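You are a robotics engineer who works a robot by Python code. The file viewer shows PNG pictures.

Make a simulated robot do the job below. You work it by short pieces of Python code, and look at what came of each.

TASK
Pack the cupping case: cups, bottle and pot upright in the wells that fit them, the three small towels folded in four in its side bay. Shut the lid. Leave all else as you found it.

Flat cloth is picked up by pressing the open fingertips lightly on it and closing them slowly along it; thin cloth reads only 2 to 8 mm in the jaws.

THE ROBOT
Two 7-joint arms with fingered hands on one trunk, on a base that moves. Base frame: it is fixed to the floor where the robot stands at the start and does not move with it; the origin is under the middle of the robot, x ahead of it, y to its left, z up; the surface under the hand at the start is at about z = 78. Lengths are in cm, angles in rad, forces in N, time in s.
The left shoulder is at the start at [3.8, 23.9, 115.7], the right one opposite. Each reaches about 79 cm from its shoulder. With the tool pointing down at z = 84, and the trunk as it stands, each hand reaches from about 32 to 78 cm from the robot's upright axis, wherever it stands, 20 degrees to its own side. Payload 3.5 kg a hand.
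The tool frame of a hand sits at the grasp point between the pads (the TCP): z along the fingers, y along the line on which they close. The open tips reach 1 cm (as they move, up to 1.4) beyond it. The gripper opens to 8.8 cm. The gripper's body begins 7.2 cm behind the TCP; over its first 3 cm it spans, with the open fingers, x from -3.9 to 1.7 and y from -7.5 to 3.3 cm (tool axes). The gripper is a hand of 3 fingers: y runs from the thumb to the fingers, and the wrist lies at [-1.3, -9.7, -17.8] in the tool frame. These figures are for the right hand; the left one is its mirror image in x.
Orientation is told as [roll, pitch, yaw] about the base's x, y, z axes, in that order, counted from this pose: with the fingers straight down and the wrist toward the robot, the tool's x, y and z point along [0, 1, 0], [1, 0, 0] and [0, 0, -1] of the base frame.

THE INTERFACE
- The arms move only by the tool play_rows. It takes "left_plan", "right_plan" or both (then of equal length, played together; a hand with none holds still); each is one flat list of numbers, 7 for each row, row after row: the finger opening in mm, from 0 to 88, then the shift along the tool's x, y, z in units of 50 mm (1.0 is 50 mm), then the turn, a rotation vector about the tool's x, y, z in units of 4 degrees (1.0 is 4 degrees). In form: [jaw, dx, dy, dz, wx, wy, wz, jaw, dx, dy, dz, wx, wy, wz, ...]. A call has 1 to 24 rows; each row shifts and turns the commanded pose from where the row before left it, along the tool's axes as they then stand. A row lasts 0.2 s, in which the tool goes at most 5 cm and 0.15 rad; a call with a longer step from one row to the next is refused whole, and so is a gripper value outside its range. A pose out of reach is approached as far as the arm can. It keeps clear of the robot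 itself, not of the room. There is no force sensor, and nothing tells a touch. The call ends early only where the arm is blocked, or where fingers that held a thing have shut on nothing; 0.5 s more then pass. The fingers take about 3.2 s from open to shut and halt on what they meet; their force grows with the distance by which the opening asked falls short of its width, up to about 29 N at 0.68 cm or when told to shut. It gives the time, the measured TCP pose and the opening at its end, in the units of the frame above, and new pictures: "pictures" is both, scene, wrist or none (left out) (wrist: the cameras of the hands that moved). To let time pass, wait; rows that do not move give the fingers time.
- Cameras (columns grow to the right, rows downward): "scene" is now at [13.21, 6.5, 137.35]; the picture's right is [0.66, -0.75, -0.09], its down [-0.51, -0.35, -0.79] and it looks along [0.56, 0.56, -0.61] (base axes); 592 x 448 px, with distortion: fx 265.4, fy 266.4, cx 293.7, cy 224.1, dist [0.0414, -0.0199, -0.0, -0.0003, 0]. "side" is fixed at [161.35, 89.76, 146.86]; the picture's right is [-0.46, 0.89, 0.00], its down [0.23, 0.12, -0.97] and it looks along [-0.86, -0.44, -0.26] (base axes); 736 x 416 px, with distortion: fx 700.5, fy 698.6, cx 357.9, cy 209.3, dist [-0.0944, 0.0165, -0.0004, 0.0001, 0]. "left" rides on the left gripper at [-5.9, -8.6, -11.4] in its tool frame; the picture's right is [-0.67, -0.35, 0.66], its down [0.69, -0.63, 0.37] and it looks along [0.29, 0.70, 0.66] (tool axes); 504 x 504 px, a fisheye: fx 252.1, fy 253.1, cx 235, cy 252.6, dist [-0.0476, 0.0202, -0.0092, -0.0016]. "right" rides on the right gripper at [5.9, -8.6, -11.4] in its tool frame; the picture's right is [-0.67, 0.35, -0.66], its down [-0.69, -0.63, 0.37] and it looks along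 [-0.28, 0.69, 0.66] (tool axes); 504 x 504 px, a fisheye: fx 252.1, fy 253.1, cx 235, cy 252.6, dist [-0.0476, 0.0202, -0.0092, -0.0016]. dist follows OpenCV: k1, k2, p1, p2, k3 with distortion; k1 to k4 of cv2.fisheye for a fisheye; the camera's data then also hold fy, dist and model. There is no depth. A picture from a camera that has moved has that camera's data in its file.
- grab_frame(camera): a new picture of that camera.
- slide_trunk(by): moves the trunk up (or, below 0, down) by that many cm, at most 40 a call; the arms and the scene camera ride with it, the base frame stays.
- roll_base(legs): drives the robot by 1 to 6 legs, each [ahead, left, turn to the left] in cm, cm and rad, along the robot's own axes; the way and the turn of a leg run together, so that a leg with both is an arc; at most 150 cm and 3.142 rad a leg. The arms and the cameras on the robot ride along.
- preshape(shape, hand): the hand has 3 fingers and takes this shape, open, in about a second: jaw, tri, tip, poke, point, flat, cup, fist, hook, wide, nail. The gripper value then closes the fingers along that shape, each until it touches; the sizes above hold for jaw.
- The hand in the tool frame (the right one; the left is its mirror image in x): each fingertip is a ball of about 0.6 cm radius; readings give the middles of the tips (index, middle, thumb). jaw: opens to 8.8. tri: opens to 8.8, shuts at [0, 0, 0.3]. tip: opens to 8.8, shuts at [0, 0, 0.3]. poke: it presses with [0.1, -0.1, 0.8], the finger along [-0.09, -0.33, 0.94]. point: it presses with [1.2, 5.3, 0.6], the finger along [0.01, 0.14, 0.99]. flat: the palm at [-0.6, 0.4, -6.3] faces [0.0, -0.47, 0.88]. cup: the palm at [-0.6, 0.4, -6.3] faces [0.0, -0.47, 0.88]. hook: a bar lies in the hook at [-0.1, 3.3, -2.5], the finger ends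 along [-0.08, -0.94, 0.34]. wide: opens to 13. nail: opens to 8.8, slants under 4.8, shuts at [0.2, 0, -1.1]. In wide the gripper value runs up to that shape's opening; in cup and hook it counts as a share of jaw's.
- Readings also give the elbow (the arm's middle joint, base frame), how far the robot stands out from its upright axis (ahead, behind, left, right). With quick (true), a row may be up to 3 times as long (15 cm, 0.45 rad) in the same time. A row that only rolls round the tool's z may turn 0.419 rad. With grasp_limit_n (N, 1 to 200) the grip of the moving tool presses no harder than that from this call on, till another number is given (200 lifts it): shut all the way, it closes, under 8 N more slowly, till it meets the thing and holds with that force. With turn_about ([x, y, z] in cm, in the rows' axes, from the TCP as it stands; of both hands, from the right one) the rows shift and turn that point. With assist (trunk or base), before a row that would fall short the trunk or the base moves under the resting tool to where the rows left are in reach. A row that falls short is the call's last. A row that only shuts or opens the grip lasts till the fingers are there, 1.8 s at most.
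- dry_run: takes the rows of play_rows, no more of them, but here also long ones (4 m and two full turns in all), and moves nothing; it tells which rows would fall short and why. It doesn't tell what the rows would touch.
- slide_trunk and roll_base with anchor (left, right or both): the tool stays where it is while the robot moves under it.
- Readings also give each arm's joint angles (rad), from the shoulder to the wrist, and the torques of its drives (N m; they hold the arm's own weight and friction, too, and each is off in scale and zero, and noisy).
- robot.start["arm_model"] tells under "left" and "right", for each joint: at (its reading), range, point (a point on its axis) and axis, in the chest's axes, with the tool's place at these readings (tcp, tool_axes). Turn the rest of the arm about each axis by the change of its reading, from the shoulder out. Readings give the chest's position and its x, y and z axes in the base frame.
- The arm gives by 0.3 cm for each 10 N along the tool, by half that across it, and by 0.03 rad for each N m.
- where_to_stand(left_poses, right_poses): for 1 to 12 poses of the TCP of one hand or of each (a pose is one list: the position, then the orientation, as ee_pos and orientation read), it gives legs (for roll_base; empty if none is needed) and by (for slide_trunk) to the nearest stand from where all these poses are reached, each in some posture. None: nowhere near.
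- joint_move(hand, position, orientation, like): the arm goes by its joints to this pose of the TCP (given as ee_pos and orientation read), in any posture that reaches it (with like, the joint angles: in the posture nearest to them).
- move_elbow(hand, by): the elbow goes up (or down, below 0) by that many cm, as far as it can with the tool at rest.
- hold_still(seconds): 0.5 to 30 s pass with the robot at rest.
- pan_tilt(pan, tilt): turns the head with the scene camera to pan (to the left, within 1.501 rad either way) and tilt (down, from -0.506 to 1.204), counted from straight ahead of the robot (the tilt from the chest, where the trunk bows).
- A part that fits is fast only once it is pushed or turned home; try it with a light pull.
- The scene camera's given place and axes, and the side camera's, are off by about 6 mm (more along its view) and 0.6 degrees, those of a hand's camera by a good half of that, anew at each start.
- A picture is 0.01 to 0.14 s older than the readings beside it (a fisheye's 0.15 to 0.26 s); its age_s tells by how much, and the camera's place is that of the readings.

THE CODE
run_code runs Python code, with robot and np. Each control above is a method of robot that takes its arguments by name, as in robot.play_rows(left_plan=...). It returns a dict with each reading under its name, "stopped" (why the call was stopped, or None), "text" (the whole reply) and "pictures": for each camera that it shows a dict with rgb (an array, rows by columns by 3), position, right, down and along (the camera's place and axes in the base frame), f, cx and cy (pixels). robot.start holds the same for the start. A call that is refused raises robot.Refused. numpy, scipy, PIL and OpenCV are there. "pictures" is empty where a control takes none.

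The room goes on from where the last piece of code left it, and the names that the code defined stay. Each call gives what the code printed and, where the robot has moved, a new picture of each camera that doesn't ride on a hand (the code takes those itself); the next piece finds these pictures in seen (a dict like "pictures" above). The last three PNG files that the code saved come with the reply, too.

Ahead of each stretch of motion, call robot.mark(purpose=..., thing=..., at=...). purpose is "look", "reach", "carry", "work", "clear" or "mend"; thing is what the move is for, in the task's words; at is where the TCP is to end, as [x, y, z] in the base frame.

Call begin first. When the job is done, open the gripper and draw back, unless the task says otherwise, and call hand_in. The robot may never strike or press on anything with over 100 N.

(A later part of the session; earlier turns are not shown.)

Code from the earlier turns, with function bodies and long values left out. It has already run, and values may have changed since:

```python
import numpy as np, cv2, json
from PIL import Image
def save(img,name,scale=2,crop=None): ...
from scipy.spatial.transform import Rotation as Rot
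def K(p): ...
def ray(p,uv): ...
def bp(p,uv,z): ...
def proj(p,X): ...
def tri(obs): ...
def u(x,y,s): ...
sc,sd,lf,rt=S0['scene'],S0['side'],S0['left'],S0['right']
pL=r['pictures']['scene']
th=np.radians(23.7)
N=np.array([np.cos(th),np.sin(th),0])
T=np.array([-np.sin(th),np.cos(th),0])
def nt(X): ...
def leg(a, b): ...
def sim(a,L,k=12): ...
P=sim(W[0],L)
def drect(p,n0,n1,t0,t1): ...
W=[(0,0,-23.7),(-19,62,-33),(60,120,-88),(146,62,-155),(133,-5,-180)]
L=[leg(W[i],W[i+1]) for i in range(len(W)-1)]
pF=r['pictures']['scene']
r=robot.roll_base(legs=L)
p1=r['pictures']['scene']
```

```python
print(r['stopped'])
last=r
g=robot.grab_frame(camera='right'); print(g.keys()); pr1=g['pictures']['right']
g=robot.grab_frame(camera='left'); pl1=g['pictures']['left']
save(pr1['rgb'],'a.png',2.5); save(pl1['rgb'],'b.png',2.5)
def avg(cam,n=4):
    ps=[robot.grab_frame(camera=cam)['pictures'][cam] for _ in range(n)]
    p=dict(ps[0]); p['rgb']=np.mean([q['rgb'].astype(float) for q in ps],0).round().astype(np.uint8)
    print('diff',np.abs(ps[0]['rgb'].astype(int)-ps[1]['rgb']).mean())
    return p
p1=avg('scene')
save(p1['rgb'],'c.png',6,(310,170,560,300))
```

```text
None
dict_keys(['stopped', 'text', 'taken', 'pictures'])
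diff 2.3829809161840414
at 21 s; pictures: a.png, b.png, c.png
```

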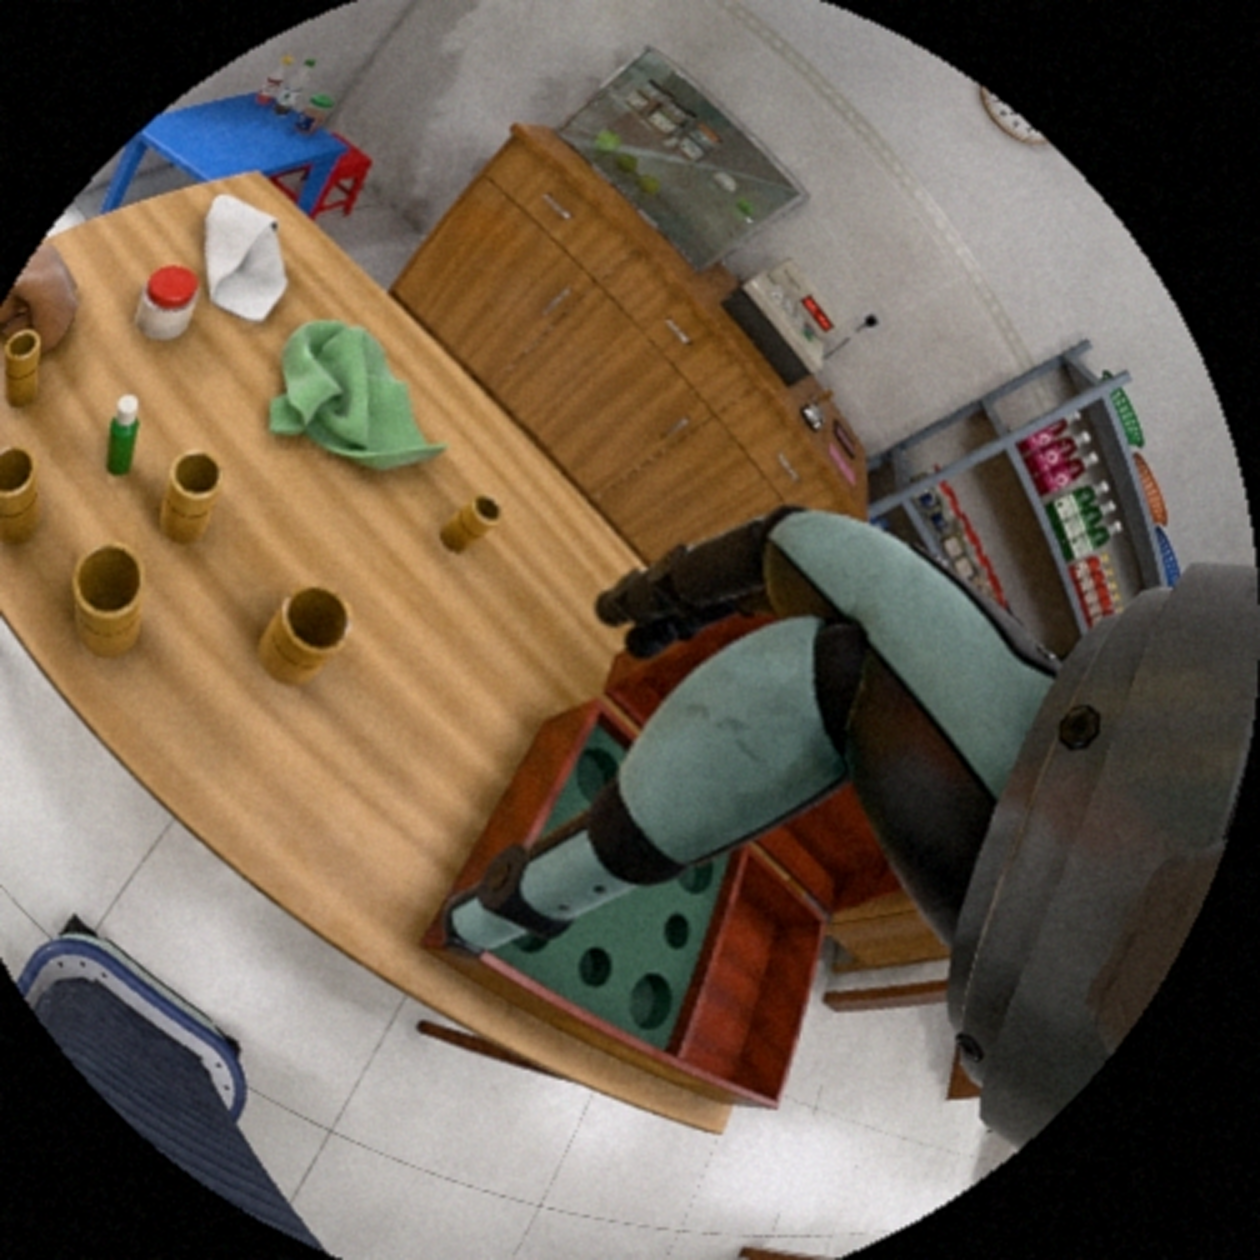

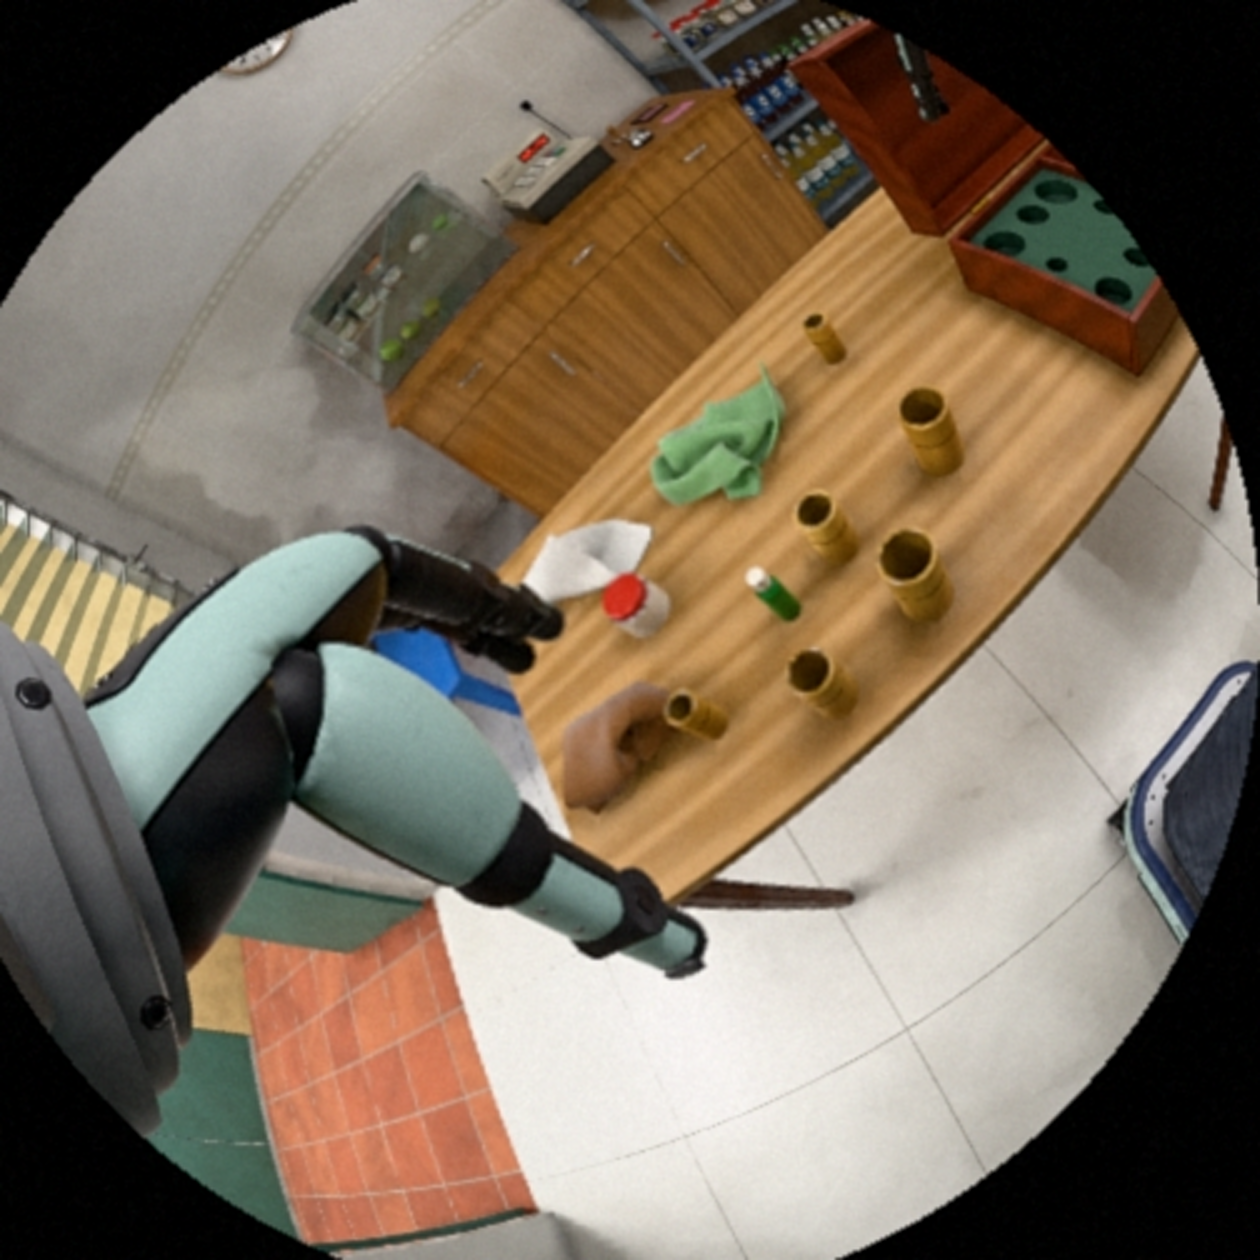

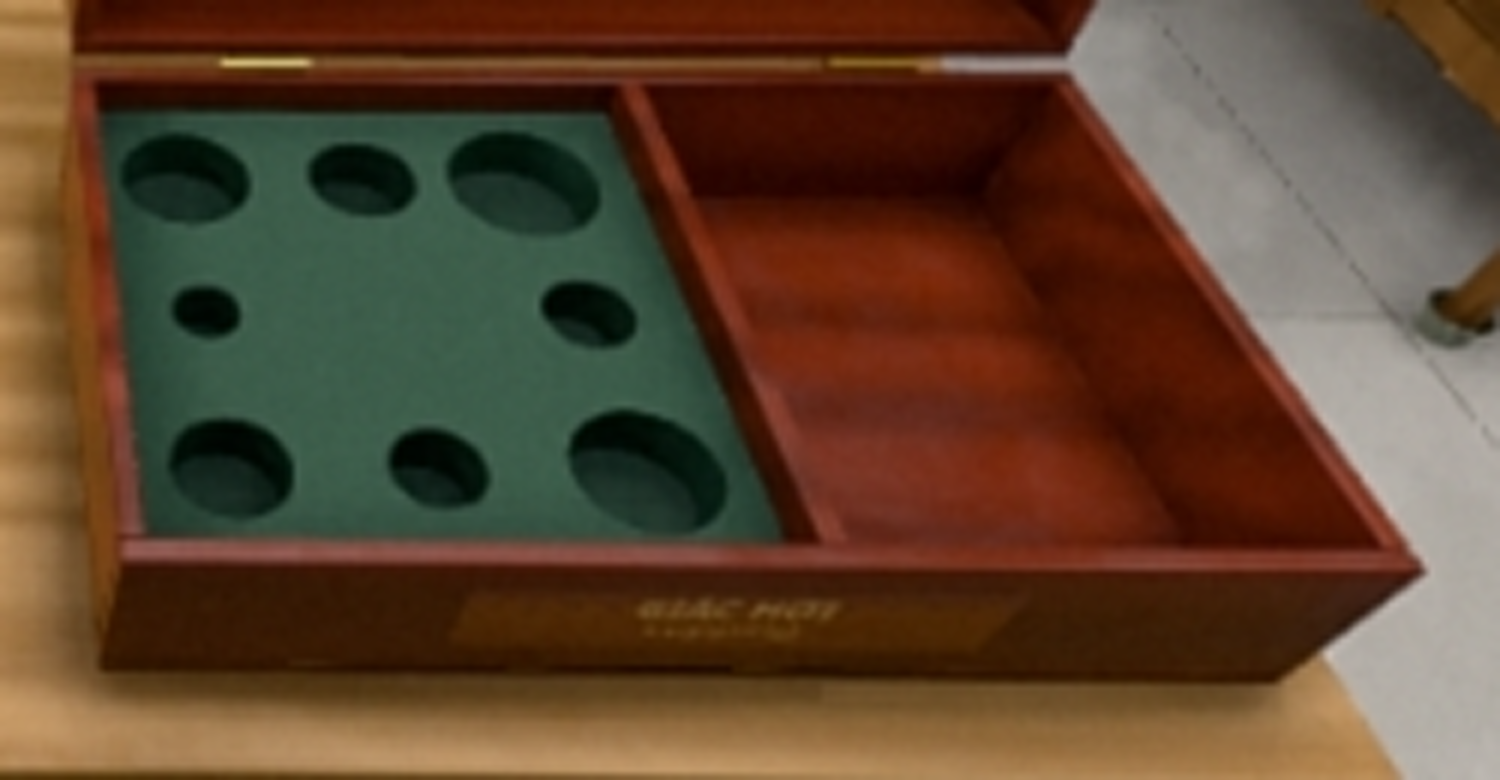

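```python
RW=np.stack([-N,-T,[0,0,1.]],0); OW=94.3*N   # work = RW@(base-OW)
def toW(p): return (np.array(p,float)-OW)@RW.T
def toB(p): return np.array(p,float)@RW+OW
def camW(p):
    q=dict(p); q['position']=toW(p['position'])
    for k in ('right','down','along'): q[k]=RW@np.array(p[k])
    return q
pr1=avg('right',3); pl1=avg('left',3)
V={'sc':camW(sc),'sd':camW(sd),'lf':camW(lf),'rt':camW(rt),'pL':camW(pL),'pF':camW(pF),'p1':camW(p1),'pr1':camW(pr1),'pl1':camW(pl1)}
CAM={'sc':'scene','sd':'side','lf':'left','rt':'right','pL':'scene','pF':'scene','p1':'scene','pr1':'right','pl1':'left'}
obs={
'S1':{'sc':u(1101,791,2.5),'sd':u(479,663,2),'rt':u(284,577,2),'lf':u(792,308,2),'pF':u(652,582,2.5),'p1':u(643,416,2.5),'pr1':u(487,508,2.5),'pl1':u(814,322,2.5)},
'L1':{'sc':u(1121,603,2.5),'sd':u(378,757,2),'rt':u(366,400,2),'pF':u(618,423,2.5),'p1':u(580,548,2.5),'pr1':u(318,618,2.5),'pl1':u(923,407,2.5)},
'L2':{'rt':u(455,389,2),'pF':u(687,353,2.5),'p1':u(414,631,2.5),'pr1':u(108,577,2.5),'pl1':u(908,555,2.5)},
'M1':{'sc':u(1297,640,2.5),'sd':u(217,753,2),'pF':u(739,402,2.5),'p1':u(430,543,2.5),'pr1':u(196,473,2.5),'pl1':u(815,510,2.5)},
'M2':{'sc':u(1376,574,2.5),'pF':u(771,335,2.5),'p1':u(264,646,2.5),'pl1':u(810,669,2.5)},
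'S2':{'pF':u(870,346,2.5),'p1':u(174,587,2.5),'pr1':u(23,344,2.5),'pl1':u(679,709,2.5)},
'pot':{'sd':u(61,700,2),'pF':u(944,431,2.5),'p1':u(276,469,2.5),'pr1':u(173,282,2.5),'pl1':u(622,597,2.5)},
'bot':{'sd':u(117,745,2),'pF':u(797,375,2.5),'p1':u(330,545,2.5),'pr1':u(127,401,2.5),'pl1':u(756,577,2.5)},
'tabFL':{'pF':u(1272,582,2.5),'p1':u(231,356,2.5),'pr1':u(260,172,2.5),'sd':u(18,620,2)},
'tabNR':{'p1':u(1359,750,2.5),'pr1':u(724,1130,2.5)},
'caseNL':{'p1':u(825,658,2.5),'pF':u(394,411,2.5),'sc':u(906,513,2.5),'rt':u(235,245,2),'pl1':u(1135,322,2.5)},
'caseNR':{'p1':u(1368,661,2.5),'pr1':u(777,1107,2.5)},
'lidL':{'sc':u(891,452,2.5),'rt':u(181,194,2),'lf':u(598,245,2),'sd':u(659,410,2),'pF':u(278,341,2.5),'p1':u(828,167,2.5),'pl1':u(790,66,2.5)},
'lidR':{'lf':u(298,810,2),'sd':u(1148,414,2),'p1':u(1366,172,2.5),'pL':u(943,446,2.5)},
}
for k,o in obs.items():
    print(k,*tri([(V[v],q) for v,q in o.items()]))
print(toW([125.24,50.87,0]))
```

```text
diff 2.8374026308054088
diff 1.7500590513983372
S1 [40.41 15.17 85.31] [0.53, 0.2, 0.2, 0.64, 0.61, 1.02, 0.39, 0.76]
L1 [17.37 18.96 87.03] [0.55, 0.19, 0.45, 0.55, 0.74, 0.25, 0.74]
L2 [ 7.19 31.7  87.29] [0.85, 0.63, 0.71, 0.25, 0.68]
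M1 [18.37 34.18 86.37] [0.6, 0.32, 0.56, 0.69, 0.2, 0.65]
M2 [ 6.01 44.48 86.57] [0.65, 0.41, 0.64, 0.48]
S2 [12.83 56.33 86.05] [0.37, 0.58, 0.58, 0.78]
pot [30.9  55.99 84.48] [0.37, 0.21, 0.78, 0.32, 0.77]
bot [16.9  42.85 87.52] [0.39, 0.35, 0.68, 0.27, 0.73]
tabFL [61.61 78.44 79.34] [0.53, 1.11, 0.46, 0.34]
tabNR [  2.47 -52.79  77.95] [0.05, 0.05]
caseNL [ 4.97 -4.39 87.24] [0.97, 0.53, 0.7, 0.31, 0.75]
caseNR [  5.99 -49.34  86.87] [0.25, 0.25]
lidL [ 38.12  -3.84 113.89] [0.8, 0.13, 1.28, 0.57, 0.83, 0.49, 2.38]
lidR [ 38.04 -49.77 113.88] [0.14, 0.19, 0.15, 0.31]
[-40.82   3.76   0.  ]
at 21 s; pictures: none, as the robot has not moved
```

```python
from scipy.optimize import least_squares
def adj(p,o):
    q=dict(p); R=np.stack([p['right'],p['down'],p['along']],1)
    q['position']=p['position']+R@o[:3]
    R2=R@Rot.from_rotvec(o[3:]).as_matrix()
    q['right'],q['down'],q['along']=R2[:,0],R2[:,1],R2[:,2]
    return q
cams=['scene','side','left','right']
PRI={'scene':[.5,.5,.8,.008,.008,.008],'side':[.5,.5,.8,.008,.008,.008],'left':[.3,.3,.4,.005,.005,.005],'right':[.3,.3,.4,.005,.005,.005]}
known={}  # point key -> (xyz, sigma)
def BA(obs,known,verbose=True,sig=0.6):
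    keys=list(obs.keys())
    X0=[]
    for k in keys:
        X0.append(known[k][0] if k in known and len(obs[k])<2 else tri([(V[v],q) for v,q in obs[k].items()])[0])
    x0=np.r_[np.zeros(24),np.ravel(X0)]
    byv={}
    for i,k in enumerate(keys):
        for v,q in obs[k].items(): byv.setdefault(v,[]).append((i,q))
    def f(x):
        res=[]; X=x[24:].reshape(-1,3)
        for v,l in byv.items():
            c=cams.index(CAM[v]); p=adj(V[v],x[6*c:6*c+6])
            res.append(((proj(p,X[[i for i,_ in l]])-np.array([q for _,q in l]))/sig).ravel())
        for c,n in enumerate(cams): res.append(x[6*c:6*c+6]/PRI[n])
        for k,(xyz,s) in known.items():
            if k in keys: res.append((X[keys.index(k)]-xyz)/s)
        return np.concatenate(res)
    s=least_squares(f,x0,loss='soft_l1',f_scale=1.5,x_scale='jac')
    OFF={n:s.x[6*c:6*c+6] for c,n in enumerate(cams)}
    X=dict(zip(keys,s.x[24:].reshape(-1,3)))
    cov=np.linalg.inv(s.jac.T@s.jac); sdv=np.sqrt(np.diag(cov))
    if verbose:
        for c,n in enumerate(cams): print(n,OFF[n][:3],np.degrees(OFF[n][3:]),'+-',sdv[6*c:6*c+3],np.degrees(sdv[6*c+3:6*c+6]))
        for i,k in enumerate(keys):
            print(k,X[k],sdv[24+3*i:27+3*i],{v:round(float(np.linalg.norm(proj(adj(V[v],OFF[CAM[v]]),X[k])[0]-q)),1) for v,q in obs[k].items()})
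    return OFF,X
OFF,PX=BA(obs,known)
def C(v): return adj(V[v],OFF[CAM[v]])
def ortho(p,z,xr,yr,res=0.05):
    # top view: up = +X (ahead), left = +Y
    xs=np.arange(xr[1],xr[0],-res); ys=np.arange(yr[1],yr[0],-res)
    G=np.stack(np.meshgrid(xs,ys,indexing='ij'),-1); P=np.concatenate([G,np.full(G.shape[:2]+(1,),z)],-1).reshape(-1,3)
    uv=proj(p,P).reshape(len(xs),len(ys),2).astype(np.float32)
    return cv2.remap(p['rgb'],uv[...,0],uv[...,1],cv2.INTER_CUBIC)
def grid(img,xr,yr,res,step=5):
    img=img.copy()
    for x in np.arange(np.ceil(xr[0]/step)*step,xr[1],step):
        r_=int(round((xr[1]-x)/res)); 
        for y in np.arange(np.ceil(yr[0]/step)*step,yr[1],step):
            c_=int(round((yr[1]-y)/res)); cv2.drawMarker(img,(c_,r_),(0,0,255),cv2.MARKER_CROSS,7,1)
        cv2.putText(img,'%g'%x,(2,r_+4),cv2.FONT_HERSHEY_SIMPLEX,0.45,(0,0,255),1,cv2.LINE_AA)
    for y in np.arange(np.ceil(yr[0]/step)*step,yr[1],step):
        c_=int(round((yr[1]-y)/res)); cv2.putText(img,'%g'%y,(c_-8,14),cv2.FONT_HERSHEY_SIMPLEX,0.45,(0,0,255),1,cv2.LINE_AA)
    return img
ims=[grid(ortho(C(v),84.5,(2,38),(-34,0),0.06),(2,38),(-34,0),0.06) for v in ('p1','sd','pr1','pl1')]
Image.fromarray(np.vstack([np.hstack(ims[:2]),np.hstack(ims[2:])])).save('a.png')
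```

```text
scene [0.5  0.15 0.35] [-0.5   0.11 -0.21] +- [0.14 0.22 0.16] [0.13 0.1  0.08]
side [-0.17  0.06  0.12] [-0.13  0.03  0.02] +- [0.35 0.39 0.26] [0.18 0.15 0.1 ]
left [ 0.46 -0.33 -0.06] [ 0.28 -0.36  0.04] +- [0.23 0.22 0.2 ] [0.2  0.2  0.13]
right [ 0.18  0.18 -0.08] [-0.12 -0.05 -0.21] +- [0.2  0.15 0.18] [0.15 0.15 0.11]
S1 [40.6  15.25 84.98] [0.07 0.06 0.31] {'sc': 0.2, 'sd': 0.2, 'rt': 0.1, 'lf': 0.2, 'pF': 0.3, 'p1': 0.1, 'pr1': 0.1, 'pl1': 0.7}
L1 [17.63 18.95 86.49] [0.08 0.06 0.3 ] {'sc': 0.2, 'sd': 0.5, 'rt': 0.2, 'pF': 0.9, 'p1': 0.3, 'pr1': 0.4, 'pl1': 0.7}
L2 [ 7.43 31.64 86.59] [0.1  0.09 0.32] {'rt': 0.9, 'pF': 0.6, 'p1': 0.3, 'pr1': 0.2, 'pl1': 0.6}
M1 [18.76 34.23 85.65] [0.11 0.08 0.31] {'sc': 0.5, 'sd': 0.2, 'pF': 0.8, 'p1': 0.5, 'pr1': 0.2, 'pl1': 0.5}
M2 [ 6.45 44.51 85.74] [0.12 0.11 0.32] {'sc': 0.2, 'pF': 0.2, 'p1': 0.5, 'pl1': 0.5}
S2 [13.28 56.53 84.98] [0.14 0.17 0.34] {'pF': 0.5, 'p1': 0.1, 'pr1': 0.5, 'pl1': 1.1}
pot [31.42 56.12 83.65] [0.15 0.13 0.33] {'sd': 0.4, 'pF': 0.4, 'p1': 0.4, 'pr1': 0.2, 'pl1': 0.3}
bot [17.35 42.91 86.7 ] [0.13 0.1  0.31] {'sd': 0.1, 'pF': 0.3, 'p1': 0.2, 'pr1': 0.6, 'pl1': 0.4}
tabFL [62.01 78.88 78.31] [0.18 0.23 0.38] {'pF': 0.5, 'p1': 1.1, 'pr1': 1.1, 'sd': 0.2}
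tabNR [  2.22 -53.43  77.77] [0.35 0.75 0.78] {'p1': 0.4, 'pr1': 0.6}
caseNL [ 5.15 -4.36 86.58] [0.13 0.1  0.31] {'p1': 0.8, 'pF': 0.6, 'sc': 0.3, 'rt': 0.7, 'pl1': 0.8}
caseNR [  5.8  -49.92  86.76] [0.35 0.63 0.62] {'p1': 0.1, 'pr1': 0.2}
lidL [ 37.36  -4.01 113.37] [0.16 0.06 0.27] {'sc': 0.3, 'rt': 0.2, 'lf': 0.9, 'sd': 1.0, 'pF': 0.1, 'p1': 1.2, 'pl1': 8.2}
lidR [ 37.61 -49.66 113.39] [0.14 0.13 0.27] {'lf': 0.1, 'sd': 0.3, 'p1': 0.2, 'pL': 0.2}
at 21 s; pictures: a.png
```

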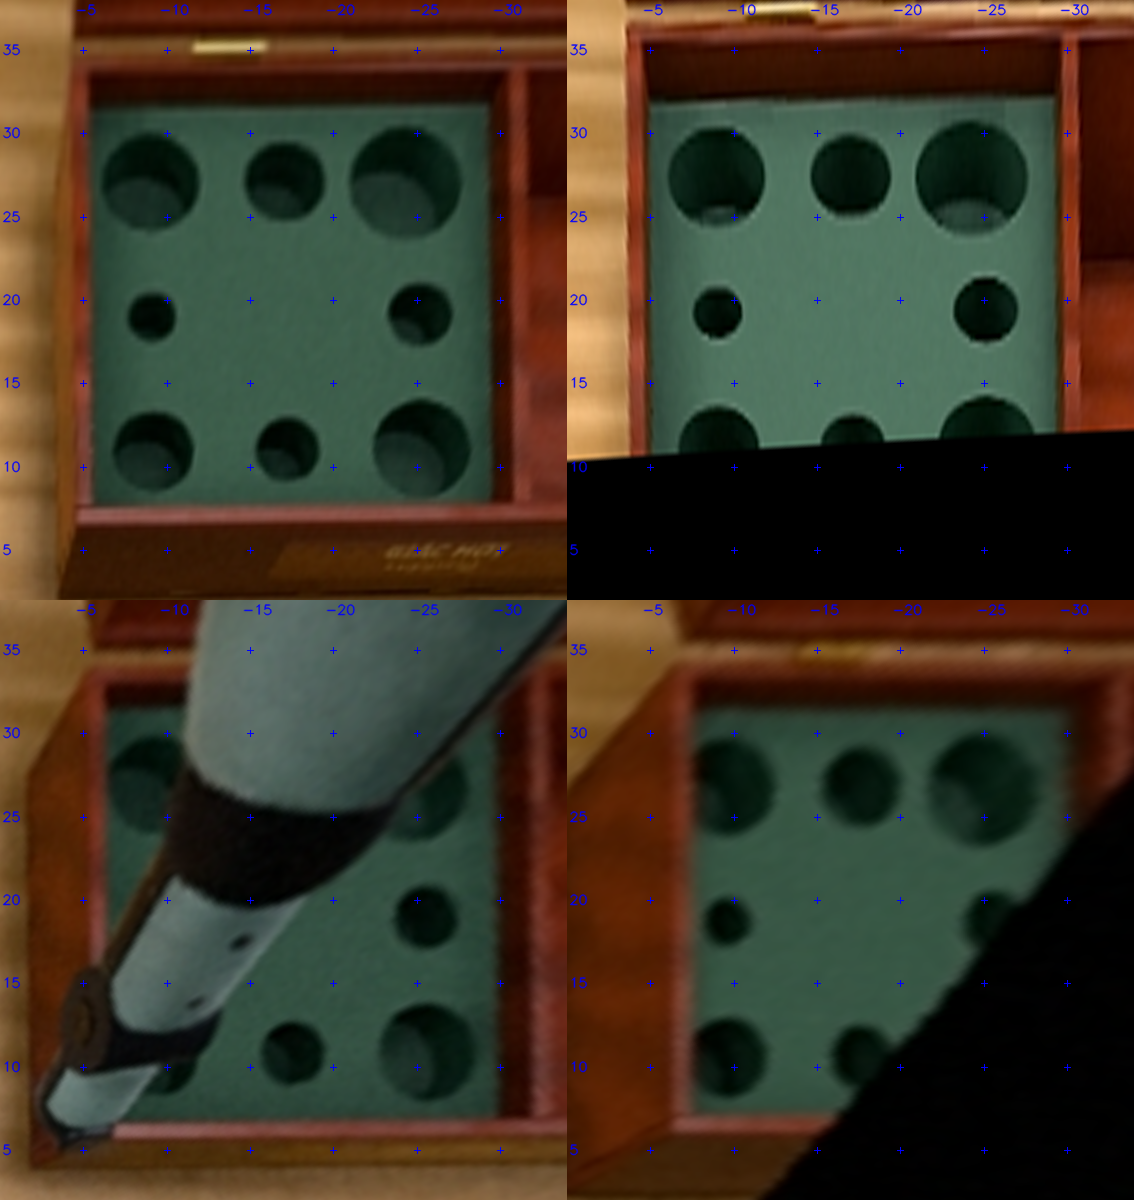

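```python
from scipy.ndimage import map_coordinates, gaussian_filter
def fitcirc(p,c,r,chan=None,sign=1,span=0.7,angs=None,it=3):
    # circle in plane z=c[2]; sign=+1: brighter outside
    g=p['rgb'].astype(float); g=g.mean(2) if chan is None else g@np.array(chan)
    c=np.array(c,float)
    A=np.linspace(0,2*np.pi,48,endpoint=False) if angs is None else np.radians(angs)
    for k in range(it):
        rs=r+np.linspace(-span,span,57)
        P=c[None,None]+np.stack([np.cos(A)[:,None]*rs,np.sin(A)[:,None]*rs,np.zeros((len(A),len(rs)))],-1)
        uv=proj(p,P.reshape(-1,3))
        I=map_coordinates(g,[uv[:,1],uv[:,0]],order=3,mode='nearest').reshape(len(A),-1)
        D=sign*gaussian_filter(I,(0,2),order=(0,1)); j=D[:,3:-3].argmax(1)+3
        E=np.c_[np.cos(A)*rs[j],np.sin(A)*rs[j]]+c[:2]
        s=least_squares(lambda x:np.hypot(*(E-x[:2]).T)-x[2],[c[0],c[1],r],loss='cauchy',f_scale=0.05)
        c[:2]=s.x[:2]; r=s.x[2]; span=max(span*0.7,0.35)
    return c,r,np.median(np.abs(s.fun))
W0={'wFL':(27.1,-9.0,2.9),'wFM':(27.1,-17.1,2.4),'wFR':(27.1,-24.4,3.3),'wML':(19,-9.1,1.5),'wMR':(19.1,-25.2,1.9),'wNL':(11,-9.2,2.4),'wNM':(11.1,-17.2,1.9),'wNR':(11.1,-25.3,2.9)}
use={'p1':list(W0),'sd':['wFL','wFM','wFR','wML','wMR'],'pr1':['wMR','wNM','wNR'],'pl1':['wFM','wFR','wML']}
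for v,ks in use.items():
    for k in ks:
        c,rr,e=fitcirc(C(v),[*W0[k][:2],84.75],W0[k][2],chan=[0,1,0])
        print(v,k,c,round(2*rr,2),round(e,3)); obs.setdefault(k,{})[v]=tuple(proj(C(v),c)[0])
obs['lidL'].pop('pl1',None)
for k in ('wNL',): obs.pop(k)
OFF,PX=BA(obs,known)
ims=[]
for k in ['L1','L2','M1','M2','S1','S2','pot','bot']:
    X=PX[k]; col=[]
    for v in ('p1','pr1','pl1','pF'):
        im=ortho(C(v),X[2],(X[0]-4.5,X[0]+4.5),(X[1]-4.5,X[1]+4.5),0.05)[:180,:180].copy()
        for rr in (1,2,3): cv2.circle(im,(90,90),int(rr/0.05),(0,0,255),1)
        col.append(im)
    ims.append(np.vstack(col))
Image.fromarray(np.hstack(ims)).save('a.png')
```

```text
p1 wFL [26.79 -8.95 84.75] 5.78 0.026
p1 wFM [ 26.86 -16.96  84.75] 4.76 0.015
p1 wFR [ 26.76 -24.16  84.75] 6.68 0.024
p1 wML [18.76 -9.04 84.75] 2.86 0.014
p1 wMR [ 18.93 -25.04  84.75] 3.78 0.014
p1 wNL [10.74 -9.12 84.75] 4.78 0.019
p1 wNM [ 10.85 -17.13  84.75] 3.79 0.023
p1 wNR [ 10.92 -25.13  84.75] 5.8 0.021
sd wFL [26.92 -8.99 84.75] 5.85 0.023
sd wFM [ 27.03 -17.    84.75] 4.82 0.023
sd wFR [ 26.86 -24.22  84.75] 6.76 0.022
sd wML [18.84 -9.05 84.75] 2.95 0.019
sd wMR [ 18.99 -25.08  84.75] 3.84 0.024
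pr1 wMR [ 18.82 -25.29  84.75] 3.67 0.025
pr1 wNM [ 10.71 -17.33  84.75] 3.76 0.025
pr1 wNR [ 10.79 -25.34  84.75] 5.79 0.024
pl1 wFM [ 26.54 -17.35  84.75] 4.66 0.042
pl1 wFR [ 26.29 -24.53  84.75] 6.61 0.054
pl1 wML [18.49 -9.37 84.75] 2.71 0.022
scene [0.52 0.1  0.39] [-0.62  0.11 -0.18] +- [0.14 0.22 0.16] [0.13 0.1  0.07]
side [-0.16  0.05  0.2 ] [-0.2   0.01  0.03] +- [0.32 0.38 0.25] [0.18 0.14 0.09]
left [ 0.4  -0.41  0.18] [ 0.06 -0.21 -0.09] +- [0.2 0.2 0.2] [0.17 0.17 0.1 ]
right [0.2  0.13 0.02] [-0.22 -0.17 -0.22] +- [0.2  0.15 0.18] [0.15 0.15 0.1 ]
S1 [40.56 15.28 84.83] [0.07 0.06 0.31] {'sc': 0.2, 'sd': 0.3, 'rt': 0.0, 'lf': 0.4, 'pF': 0.3, 'p1': 0.3, 'pr1': 0.0, 'pl1': 0.3}
L1 [17.66 18.98 86.35] [0.08 0.06 0.3 ] {'sc': 0.2, 'sd': 0.4, 'rt': 0.1, 'pF': 0.9, 'p1': 0.4, 'pr1': 0.4, 'pl1': 0.3}
L2 [ 7.47 31.67 86.45] [0.09 0.09 0.32] {'rt': 1.1, 'pF': 0.5, 'p1': 0.2, 'pr1': 0.2, 'pl1': 0.4}
M1 [18.8  34.28 85.5 ] [0.11 0.08 0.31] {'sc': 0.4, 'sd': 0.2, 'pF': 0.8, 'p1': 0.6, 'pr1': 0.2, 'pl1': 0.4}
M2 [ 6.48 44.56 85.59] [0.12 0.11 0.32] {'sc': 0.2, 'pF': 0.1, 'p1': 0.5, 'pl1': 0.5}
S2 [13.31 56.61 84.81] [0.14 0.17 0.34] {'pF': 0.6, 'p1': 0.1, 'pr1': 0.4, 'pl1': 0.9}
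pot [31.45 56.18 83.47] [0.15 0.13 0.33] {'sd': 0.3, 'pF': 0.4, 'p1': 0.5, 'pr1': 0.4, 'pl1': 0.2}
bot [17.39 42.96 86.54] [0.13 0.11 0.31] {'sd': 0.2, 'pF': 0.3, 'p1': 0.2, 'pr1': 0.6, 'pl1': 0.4}
tabFL [62.07 78.97 78.09] [0.18 0.22 0.38] {'pF': 0.4, 'p1': 0.9, 'pr1': 1.1, 'sd': 0.2}
tabNR [  2.21 -53.59  77.55] [0.35 0.73 0.77] {'p1': 0.4, 'pr1': 0.6}
caseNL [ 5.22 -4.35 86.48] [0.11 0.1  0.31] {'p1': 0.5, 'pF': 0.6, 'sc': 0.2, 'rt': 0.8, 'pl1': 0.3}
caseNR [  5.82 -50.08  86.55] [0.35 0.62 0.61] {'p1': 0.1, 'pr1': 0.2}
lidL [ 37.11  -4.04 113.19] [0.15 0.06 0.27] {'sc': 0.2, 'rt': 0.4, 'lf': 0.7, 'sd': 0.5, 'pF': 0.1, 'p1': 2.0}
lidR [ 37.57 -49.64 113.26] [0.13 0.13 0.27] {'lf': 0.1, 'sd': 0.2, 'p1': 0.2, 'pL': 0.1}
wFL [26.68 -8.97 84.72] [0.49 0.11 0.44] {'p1': 0.1, 'sd': 0.0}
wFM [ 26.61 -16.96  84.82] [0.3  0.12 0.37] {'p1': 0.2, 'sd': 0.1, 'pl1': 0.1}
wFR [ 26.48 -24.15  84.8 ] [0.31 0.14 0.37] {'p1': 0.3, 'sd': 0.1, 'pl1': 0.3}
wML [18.56 -9.05 84.79] [0.24 0.1  0.35] {'p1': 0.1, 'sd': 0.1, 'pl1': 0.1}
wMR [ 18.71 -25.03  84.8 ] [0.22 0.13 0.34] {'p1': 0.2, 'sd': 0.1, 'pr1': 0.2}
wNM [ 10.56 -17.01  85.02] [0.28 0.26 0.51] {'p1': 0.0, 'pr1': 0.0}
wNR [ 10.65 -24.98  84.98] [0.3  0.32 0.52] {'p1': 0.0, 'pr1': 0.0}
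at 21 s; pictures: a.png
```

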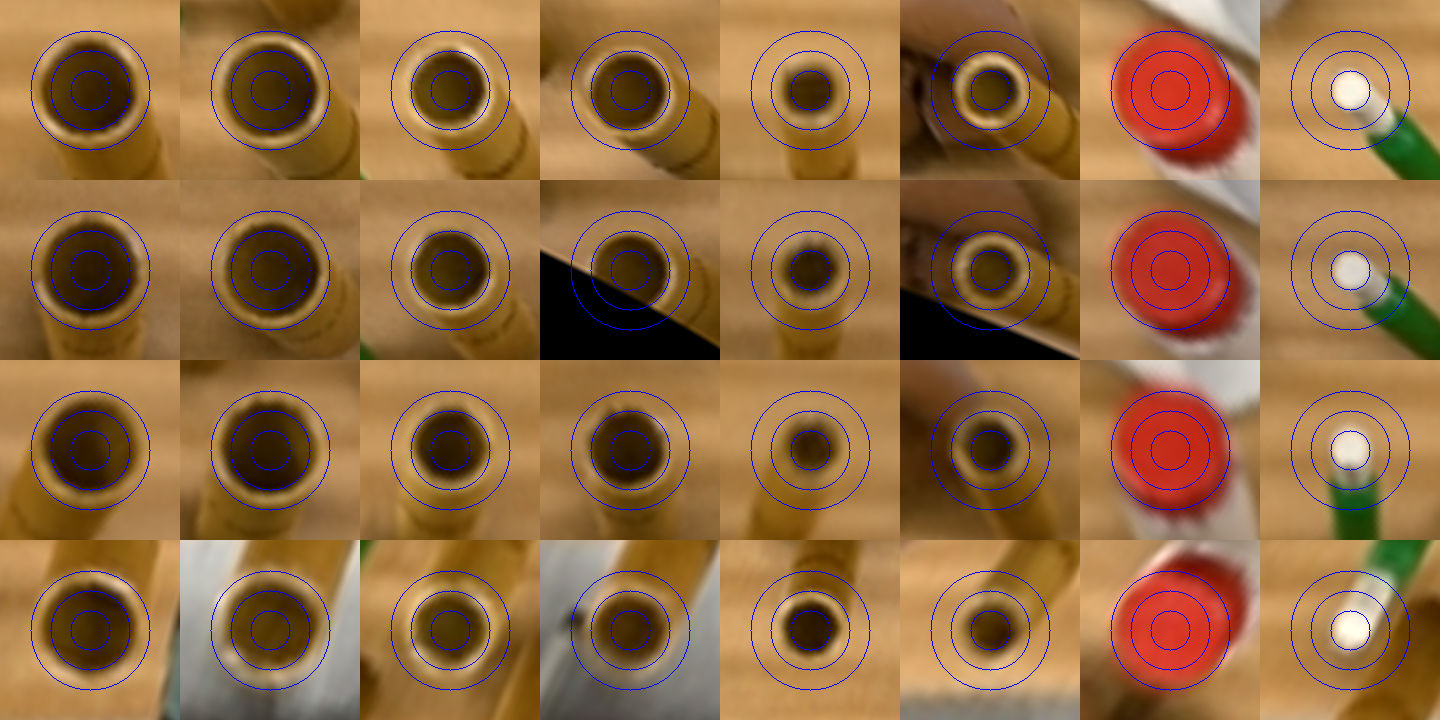

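```python
R0=np.array([[0,1,0],[1,0,0],[0,0,-1.]]).T
def RY(yaw=0,pitch=0,roll=0): return Rot.from_euler('xyz',np.radians([roll,pitch,yaw])).as_matrix()@R0
def ori2R(o): return RW@Rot.from_euler('xyz',o).as_matrix()@R0
def R2ori(R): return Rot.from_matrix(RW.T@R@R0.T).as_euler('xyz')
def R2ypr(R): return np.degrees(Rot.from_matrix(R@R0.T).as_euler('xyz'))[::-1]
def poseB(p,R): return [float(v) for v in np.r_[toB(p),R2ori(R)]]
def meas(h): return toW(last[h+'_ee_pos']),ori2R(last[h+'_orientation'])
def basePose():
    x,y,hd=last['robot x, y, heading']; p=toW([x,y,0]); return p[0],p[1],np.degrees((hd-(th-np.pi)+np.pi)%(2*np.pi)-np.pi)
print(meas('left')[0],R2ypr(meas('left')[1]),meas('right')[0],R2ypr(meas('right')[1]),basePose())
picks=[((17.7,19,84.5),0),((7.5,31.7,84.5),0),((6.5,44.6,84),10),((40.6,15.3,83),0),((13.3,56.6,83),20),((31.5,56.2,82.5),20)]
puts=[((26.7,-9,89),-30),((26.7,-17,88),-40),((26.6,-24.2,87),-45),((18.7,-25,87.5),-45),((10.7,-25.1,89),-45),((26.6,-24.2,96),-45)]
def wts(**k):
    r=robot.where_to_stand(**k); print(r['text']); return r
wts(left_poses=[poseB(p,RY(y)) for p,y in picks+puts])
wts(left_poses=[poseB(p,RY(y)) for p,y in picks])
wts(left_poses=[poseB(p,RY(y)) for p,y in puts])
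am=robot.start['arm_model']['left']; P_=np.array(am['point']); print(np.linalg.norm(P_[3]-P_[1]),np.linalg.norm(P_[5]-P_[3]))
```

```text
[-12.01  46.64 121.5 ] [ 0.68  0.11 -0.29] [  3.27  11.41 115.86] [ 0.68  0.17 -0.23] (np.float64(-40.82466658833531), np.float64(3.760183425208968), np.float64(0.5700712834422457))
legs: [[7.5, 0.0, 0.0], [0.0, 0.0, -1.047]]
by: 0.0
legs: [[15.0, -15.0, 0.0]]
by: -20.0
legs: [[22.5, -15.0, 0.0]]
by: 0.0
30.248882623991253 28.735827811288118
at 21 s; pictures: scene, side
```

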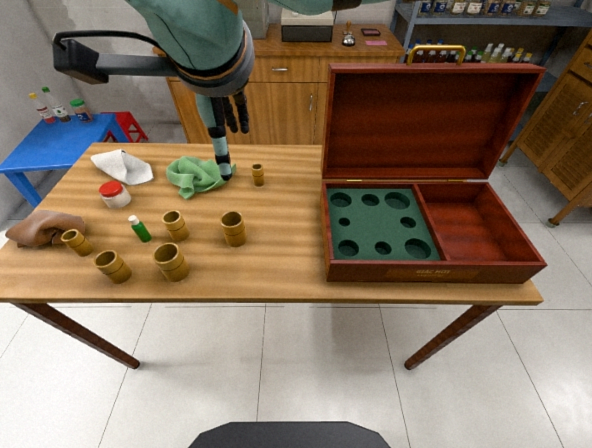

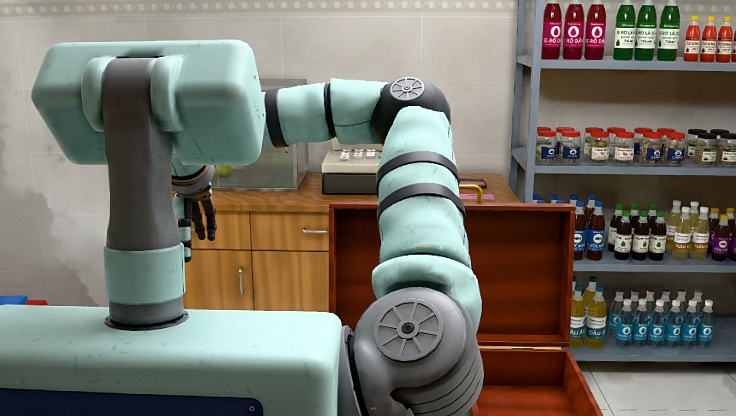

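```python
AM=robot.start['arm_model']
def fk(h,q):
    am=AM[h]; P=np.array(am['point'],float); A=np.array(am['axis'],float); A/=np.linalg.norm(A,axis=1,keepdims=True)
    R=np.eye(3); t=np.zeros(3); pts=[]; ax=[]
    for i in range(7):
        pts.append(R@P[i]+t); ax.append(R@A[i])
        Ri=Rot.from_rotvec(A[i]*(q[i]-am['at'][i])).as_matrix()
        t=t+R@(P[i]-Ri@P[i]); R=R@Ri
    return R@np.array(am['tcp'])+t,R@np.array(am['tool_axes']).T,np.array(pts),np.array(ax)
def chest(): return toW(last['chest position']),RW@np.array(last['chest axes']).T
def chestAt(x,y,hd,dz=0,tilt=0.132):
    Rz=Rot.from_euler('z',hd,degrees=True).as_matrix()
    return np.array([x,y,115.69+dz])+Rz@[1.1,0.2,0],Rz@Rot.from_euler('y',tilt).as_matrix()
def ik(h,p,R,q0,ch=None,n=80):
    cp,cR=ch or chest(); pc=cR.T@(np.array(p)-cp); Rc=cR.T@R
    rg=np.array(AM[h]['range']); q=np.array(q0,float)
    for _ in range(n):
        t,Rt,pts,ax=fk(h,q)
        e=np.r_[pc-t,20*Rot.from_matrix(Rc@Rt.T).as_rotvec()]
        if np.linalg.norm(e)<0.05: break
        J=np.vstack([np.cross(ax,t-pts).T,20*ax.T])
        free=np.ones(7,bool)
        for _2 in range(2):
            Jf=J*free
            dq=Jf.T@np.linalg.solve(Jf@Jf.T+4*np.eye(6),e); dq*=min(1,0.25/np.abs(dq).max())
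            hit=(q+dq<rg[:,0]+.02)|(q+dq>rg[:,1]-.02)
            if not (hit&free).any(): break
            free&=~hit
        q=np.clip(q+dq,rg[:,0]+.02,rg[:,1]-.02)
    return q,np.linalg.norm(e),cR@pts[3]+cp
cp,cR=chest(); t,Rt,_,_=fk('left',last['left_joint angles']); print(cR@t+cp)
print('edge',bp(C('p1'),[u(2,744,2.5),u(700,746,2.5),u(1359,750,2.5)],78),'far',bp(C('p1'),[u(231,356,2.5),u(800,364,2.5)],78),'left',bp(C('p1'),[u(85,527,2.5),u(0,628,2.5)],78))
print('plate',tri([(C('p1'),u(577,1055,2.5)),(C('p1'),u(577,1055,2.5))]) if 0 else bp(C('p1'),[u(577,1055,2.5),u(872,1055,2.5)],90))
print('base',bp(C('pr1'),[u(75,918,2.5),u(240,1045,2.5),u(110,938,2.5)],15),tri([(C('pr1'),u(75,918,2.5)),(C('pl1'),u(1250,660,2.5))]))
def wristd(h,p,R,ch):
    w=np.array(p)+R@np.array([1.3 if h=='left' else -1.3,-9.7,-17.8]); s=ch[0]+ch[1]@np.array([2.65,23.7 if h=='left' else -23.7,0.5]); return np.linalg.norm(w-s)
for st in [(-25,0,0),(-25,-5,0),(-27,5,-20),(-28,8,-30),(-26,0,-10)]:
    ch=chestAt(*st); print(st,np.array([wristd('left',p,RY(y),ch) for p,y in picks+puts]))
```

```text
[-12.25  46.43 121.79]
edge [[  0.6   69.21  78.  ]
 [  1.05   6.6   78.  ]
 [  1.9  -53.06  78.  ]] far [[62.06 79.34 78.  ]
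 [62.59 -5.67 78.  ]] left [[27.12 78.63 78.  ]
 [13.05 78.33 78.  ]]
plate [[-22.27  11.74  90.  ]
 [-22.07  -4.3   90.  ]]
base [[-18.48  21.53  15.  ]
 [-17.87 -13.03  15.  ]
 [-16.69  14.92  15.  ]] (array([-15.69,  17.73,  85.14]), [5.45, 5.45])
(-25, 0, 0) [32.39 25.05 30.5  54.72 42.25 54.91 49.18 54.23 59.17 54.37 49.55 58.16]
(-25, -5, 0) [32.22 27.26 34.03 54.28 46.   57.81 46.64 51.28 55.88 50.69 45.48 54.81]
(-27, 5, -20) [27.54 20.02 25.8  49.48 37.29 49.05 45.87 51.41 56.79 52.71 48.72 55.75]
(-28, 8, -30) [25.63 18.26 24.28 47.3  35.58 46.81 44.46 50.19 55.74 51.97 48.33 54.68]
(-26, 0, -10) [29.53 23.22 29.52 51.65 41.28 53.11 46.11 51.26 56.3  51.69 47.13 55.25]
at 21 s; pictures: none, as the robot has not moved
```

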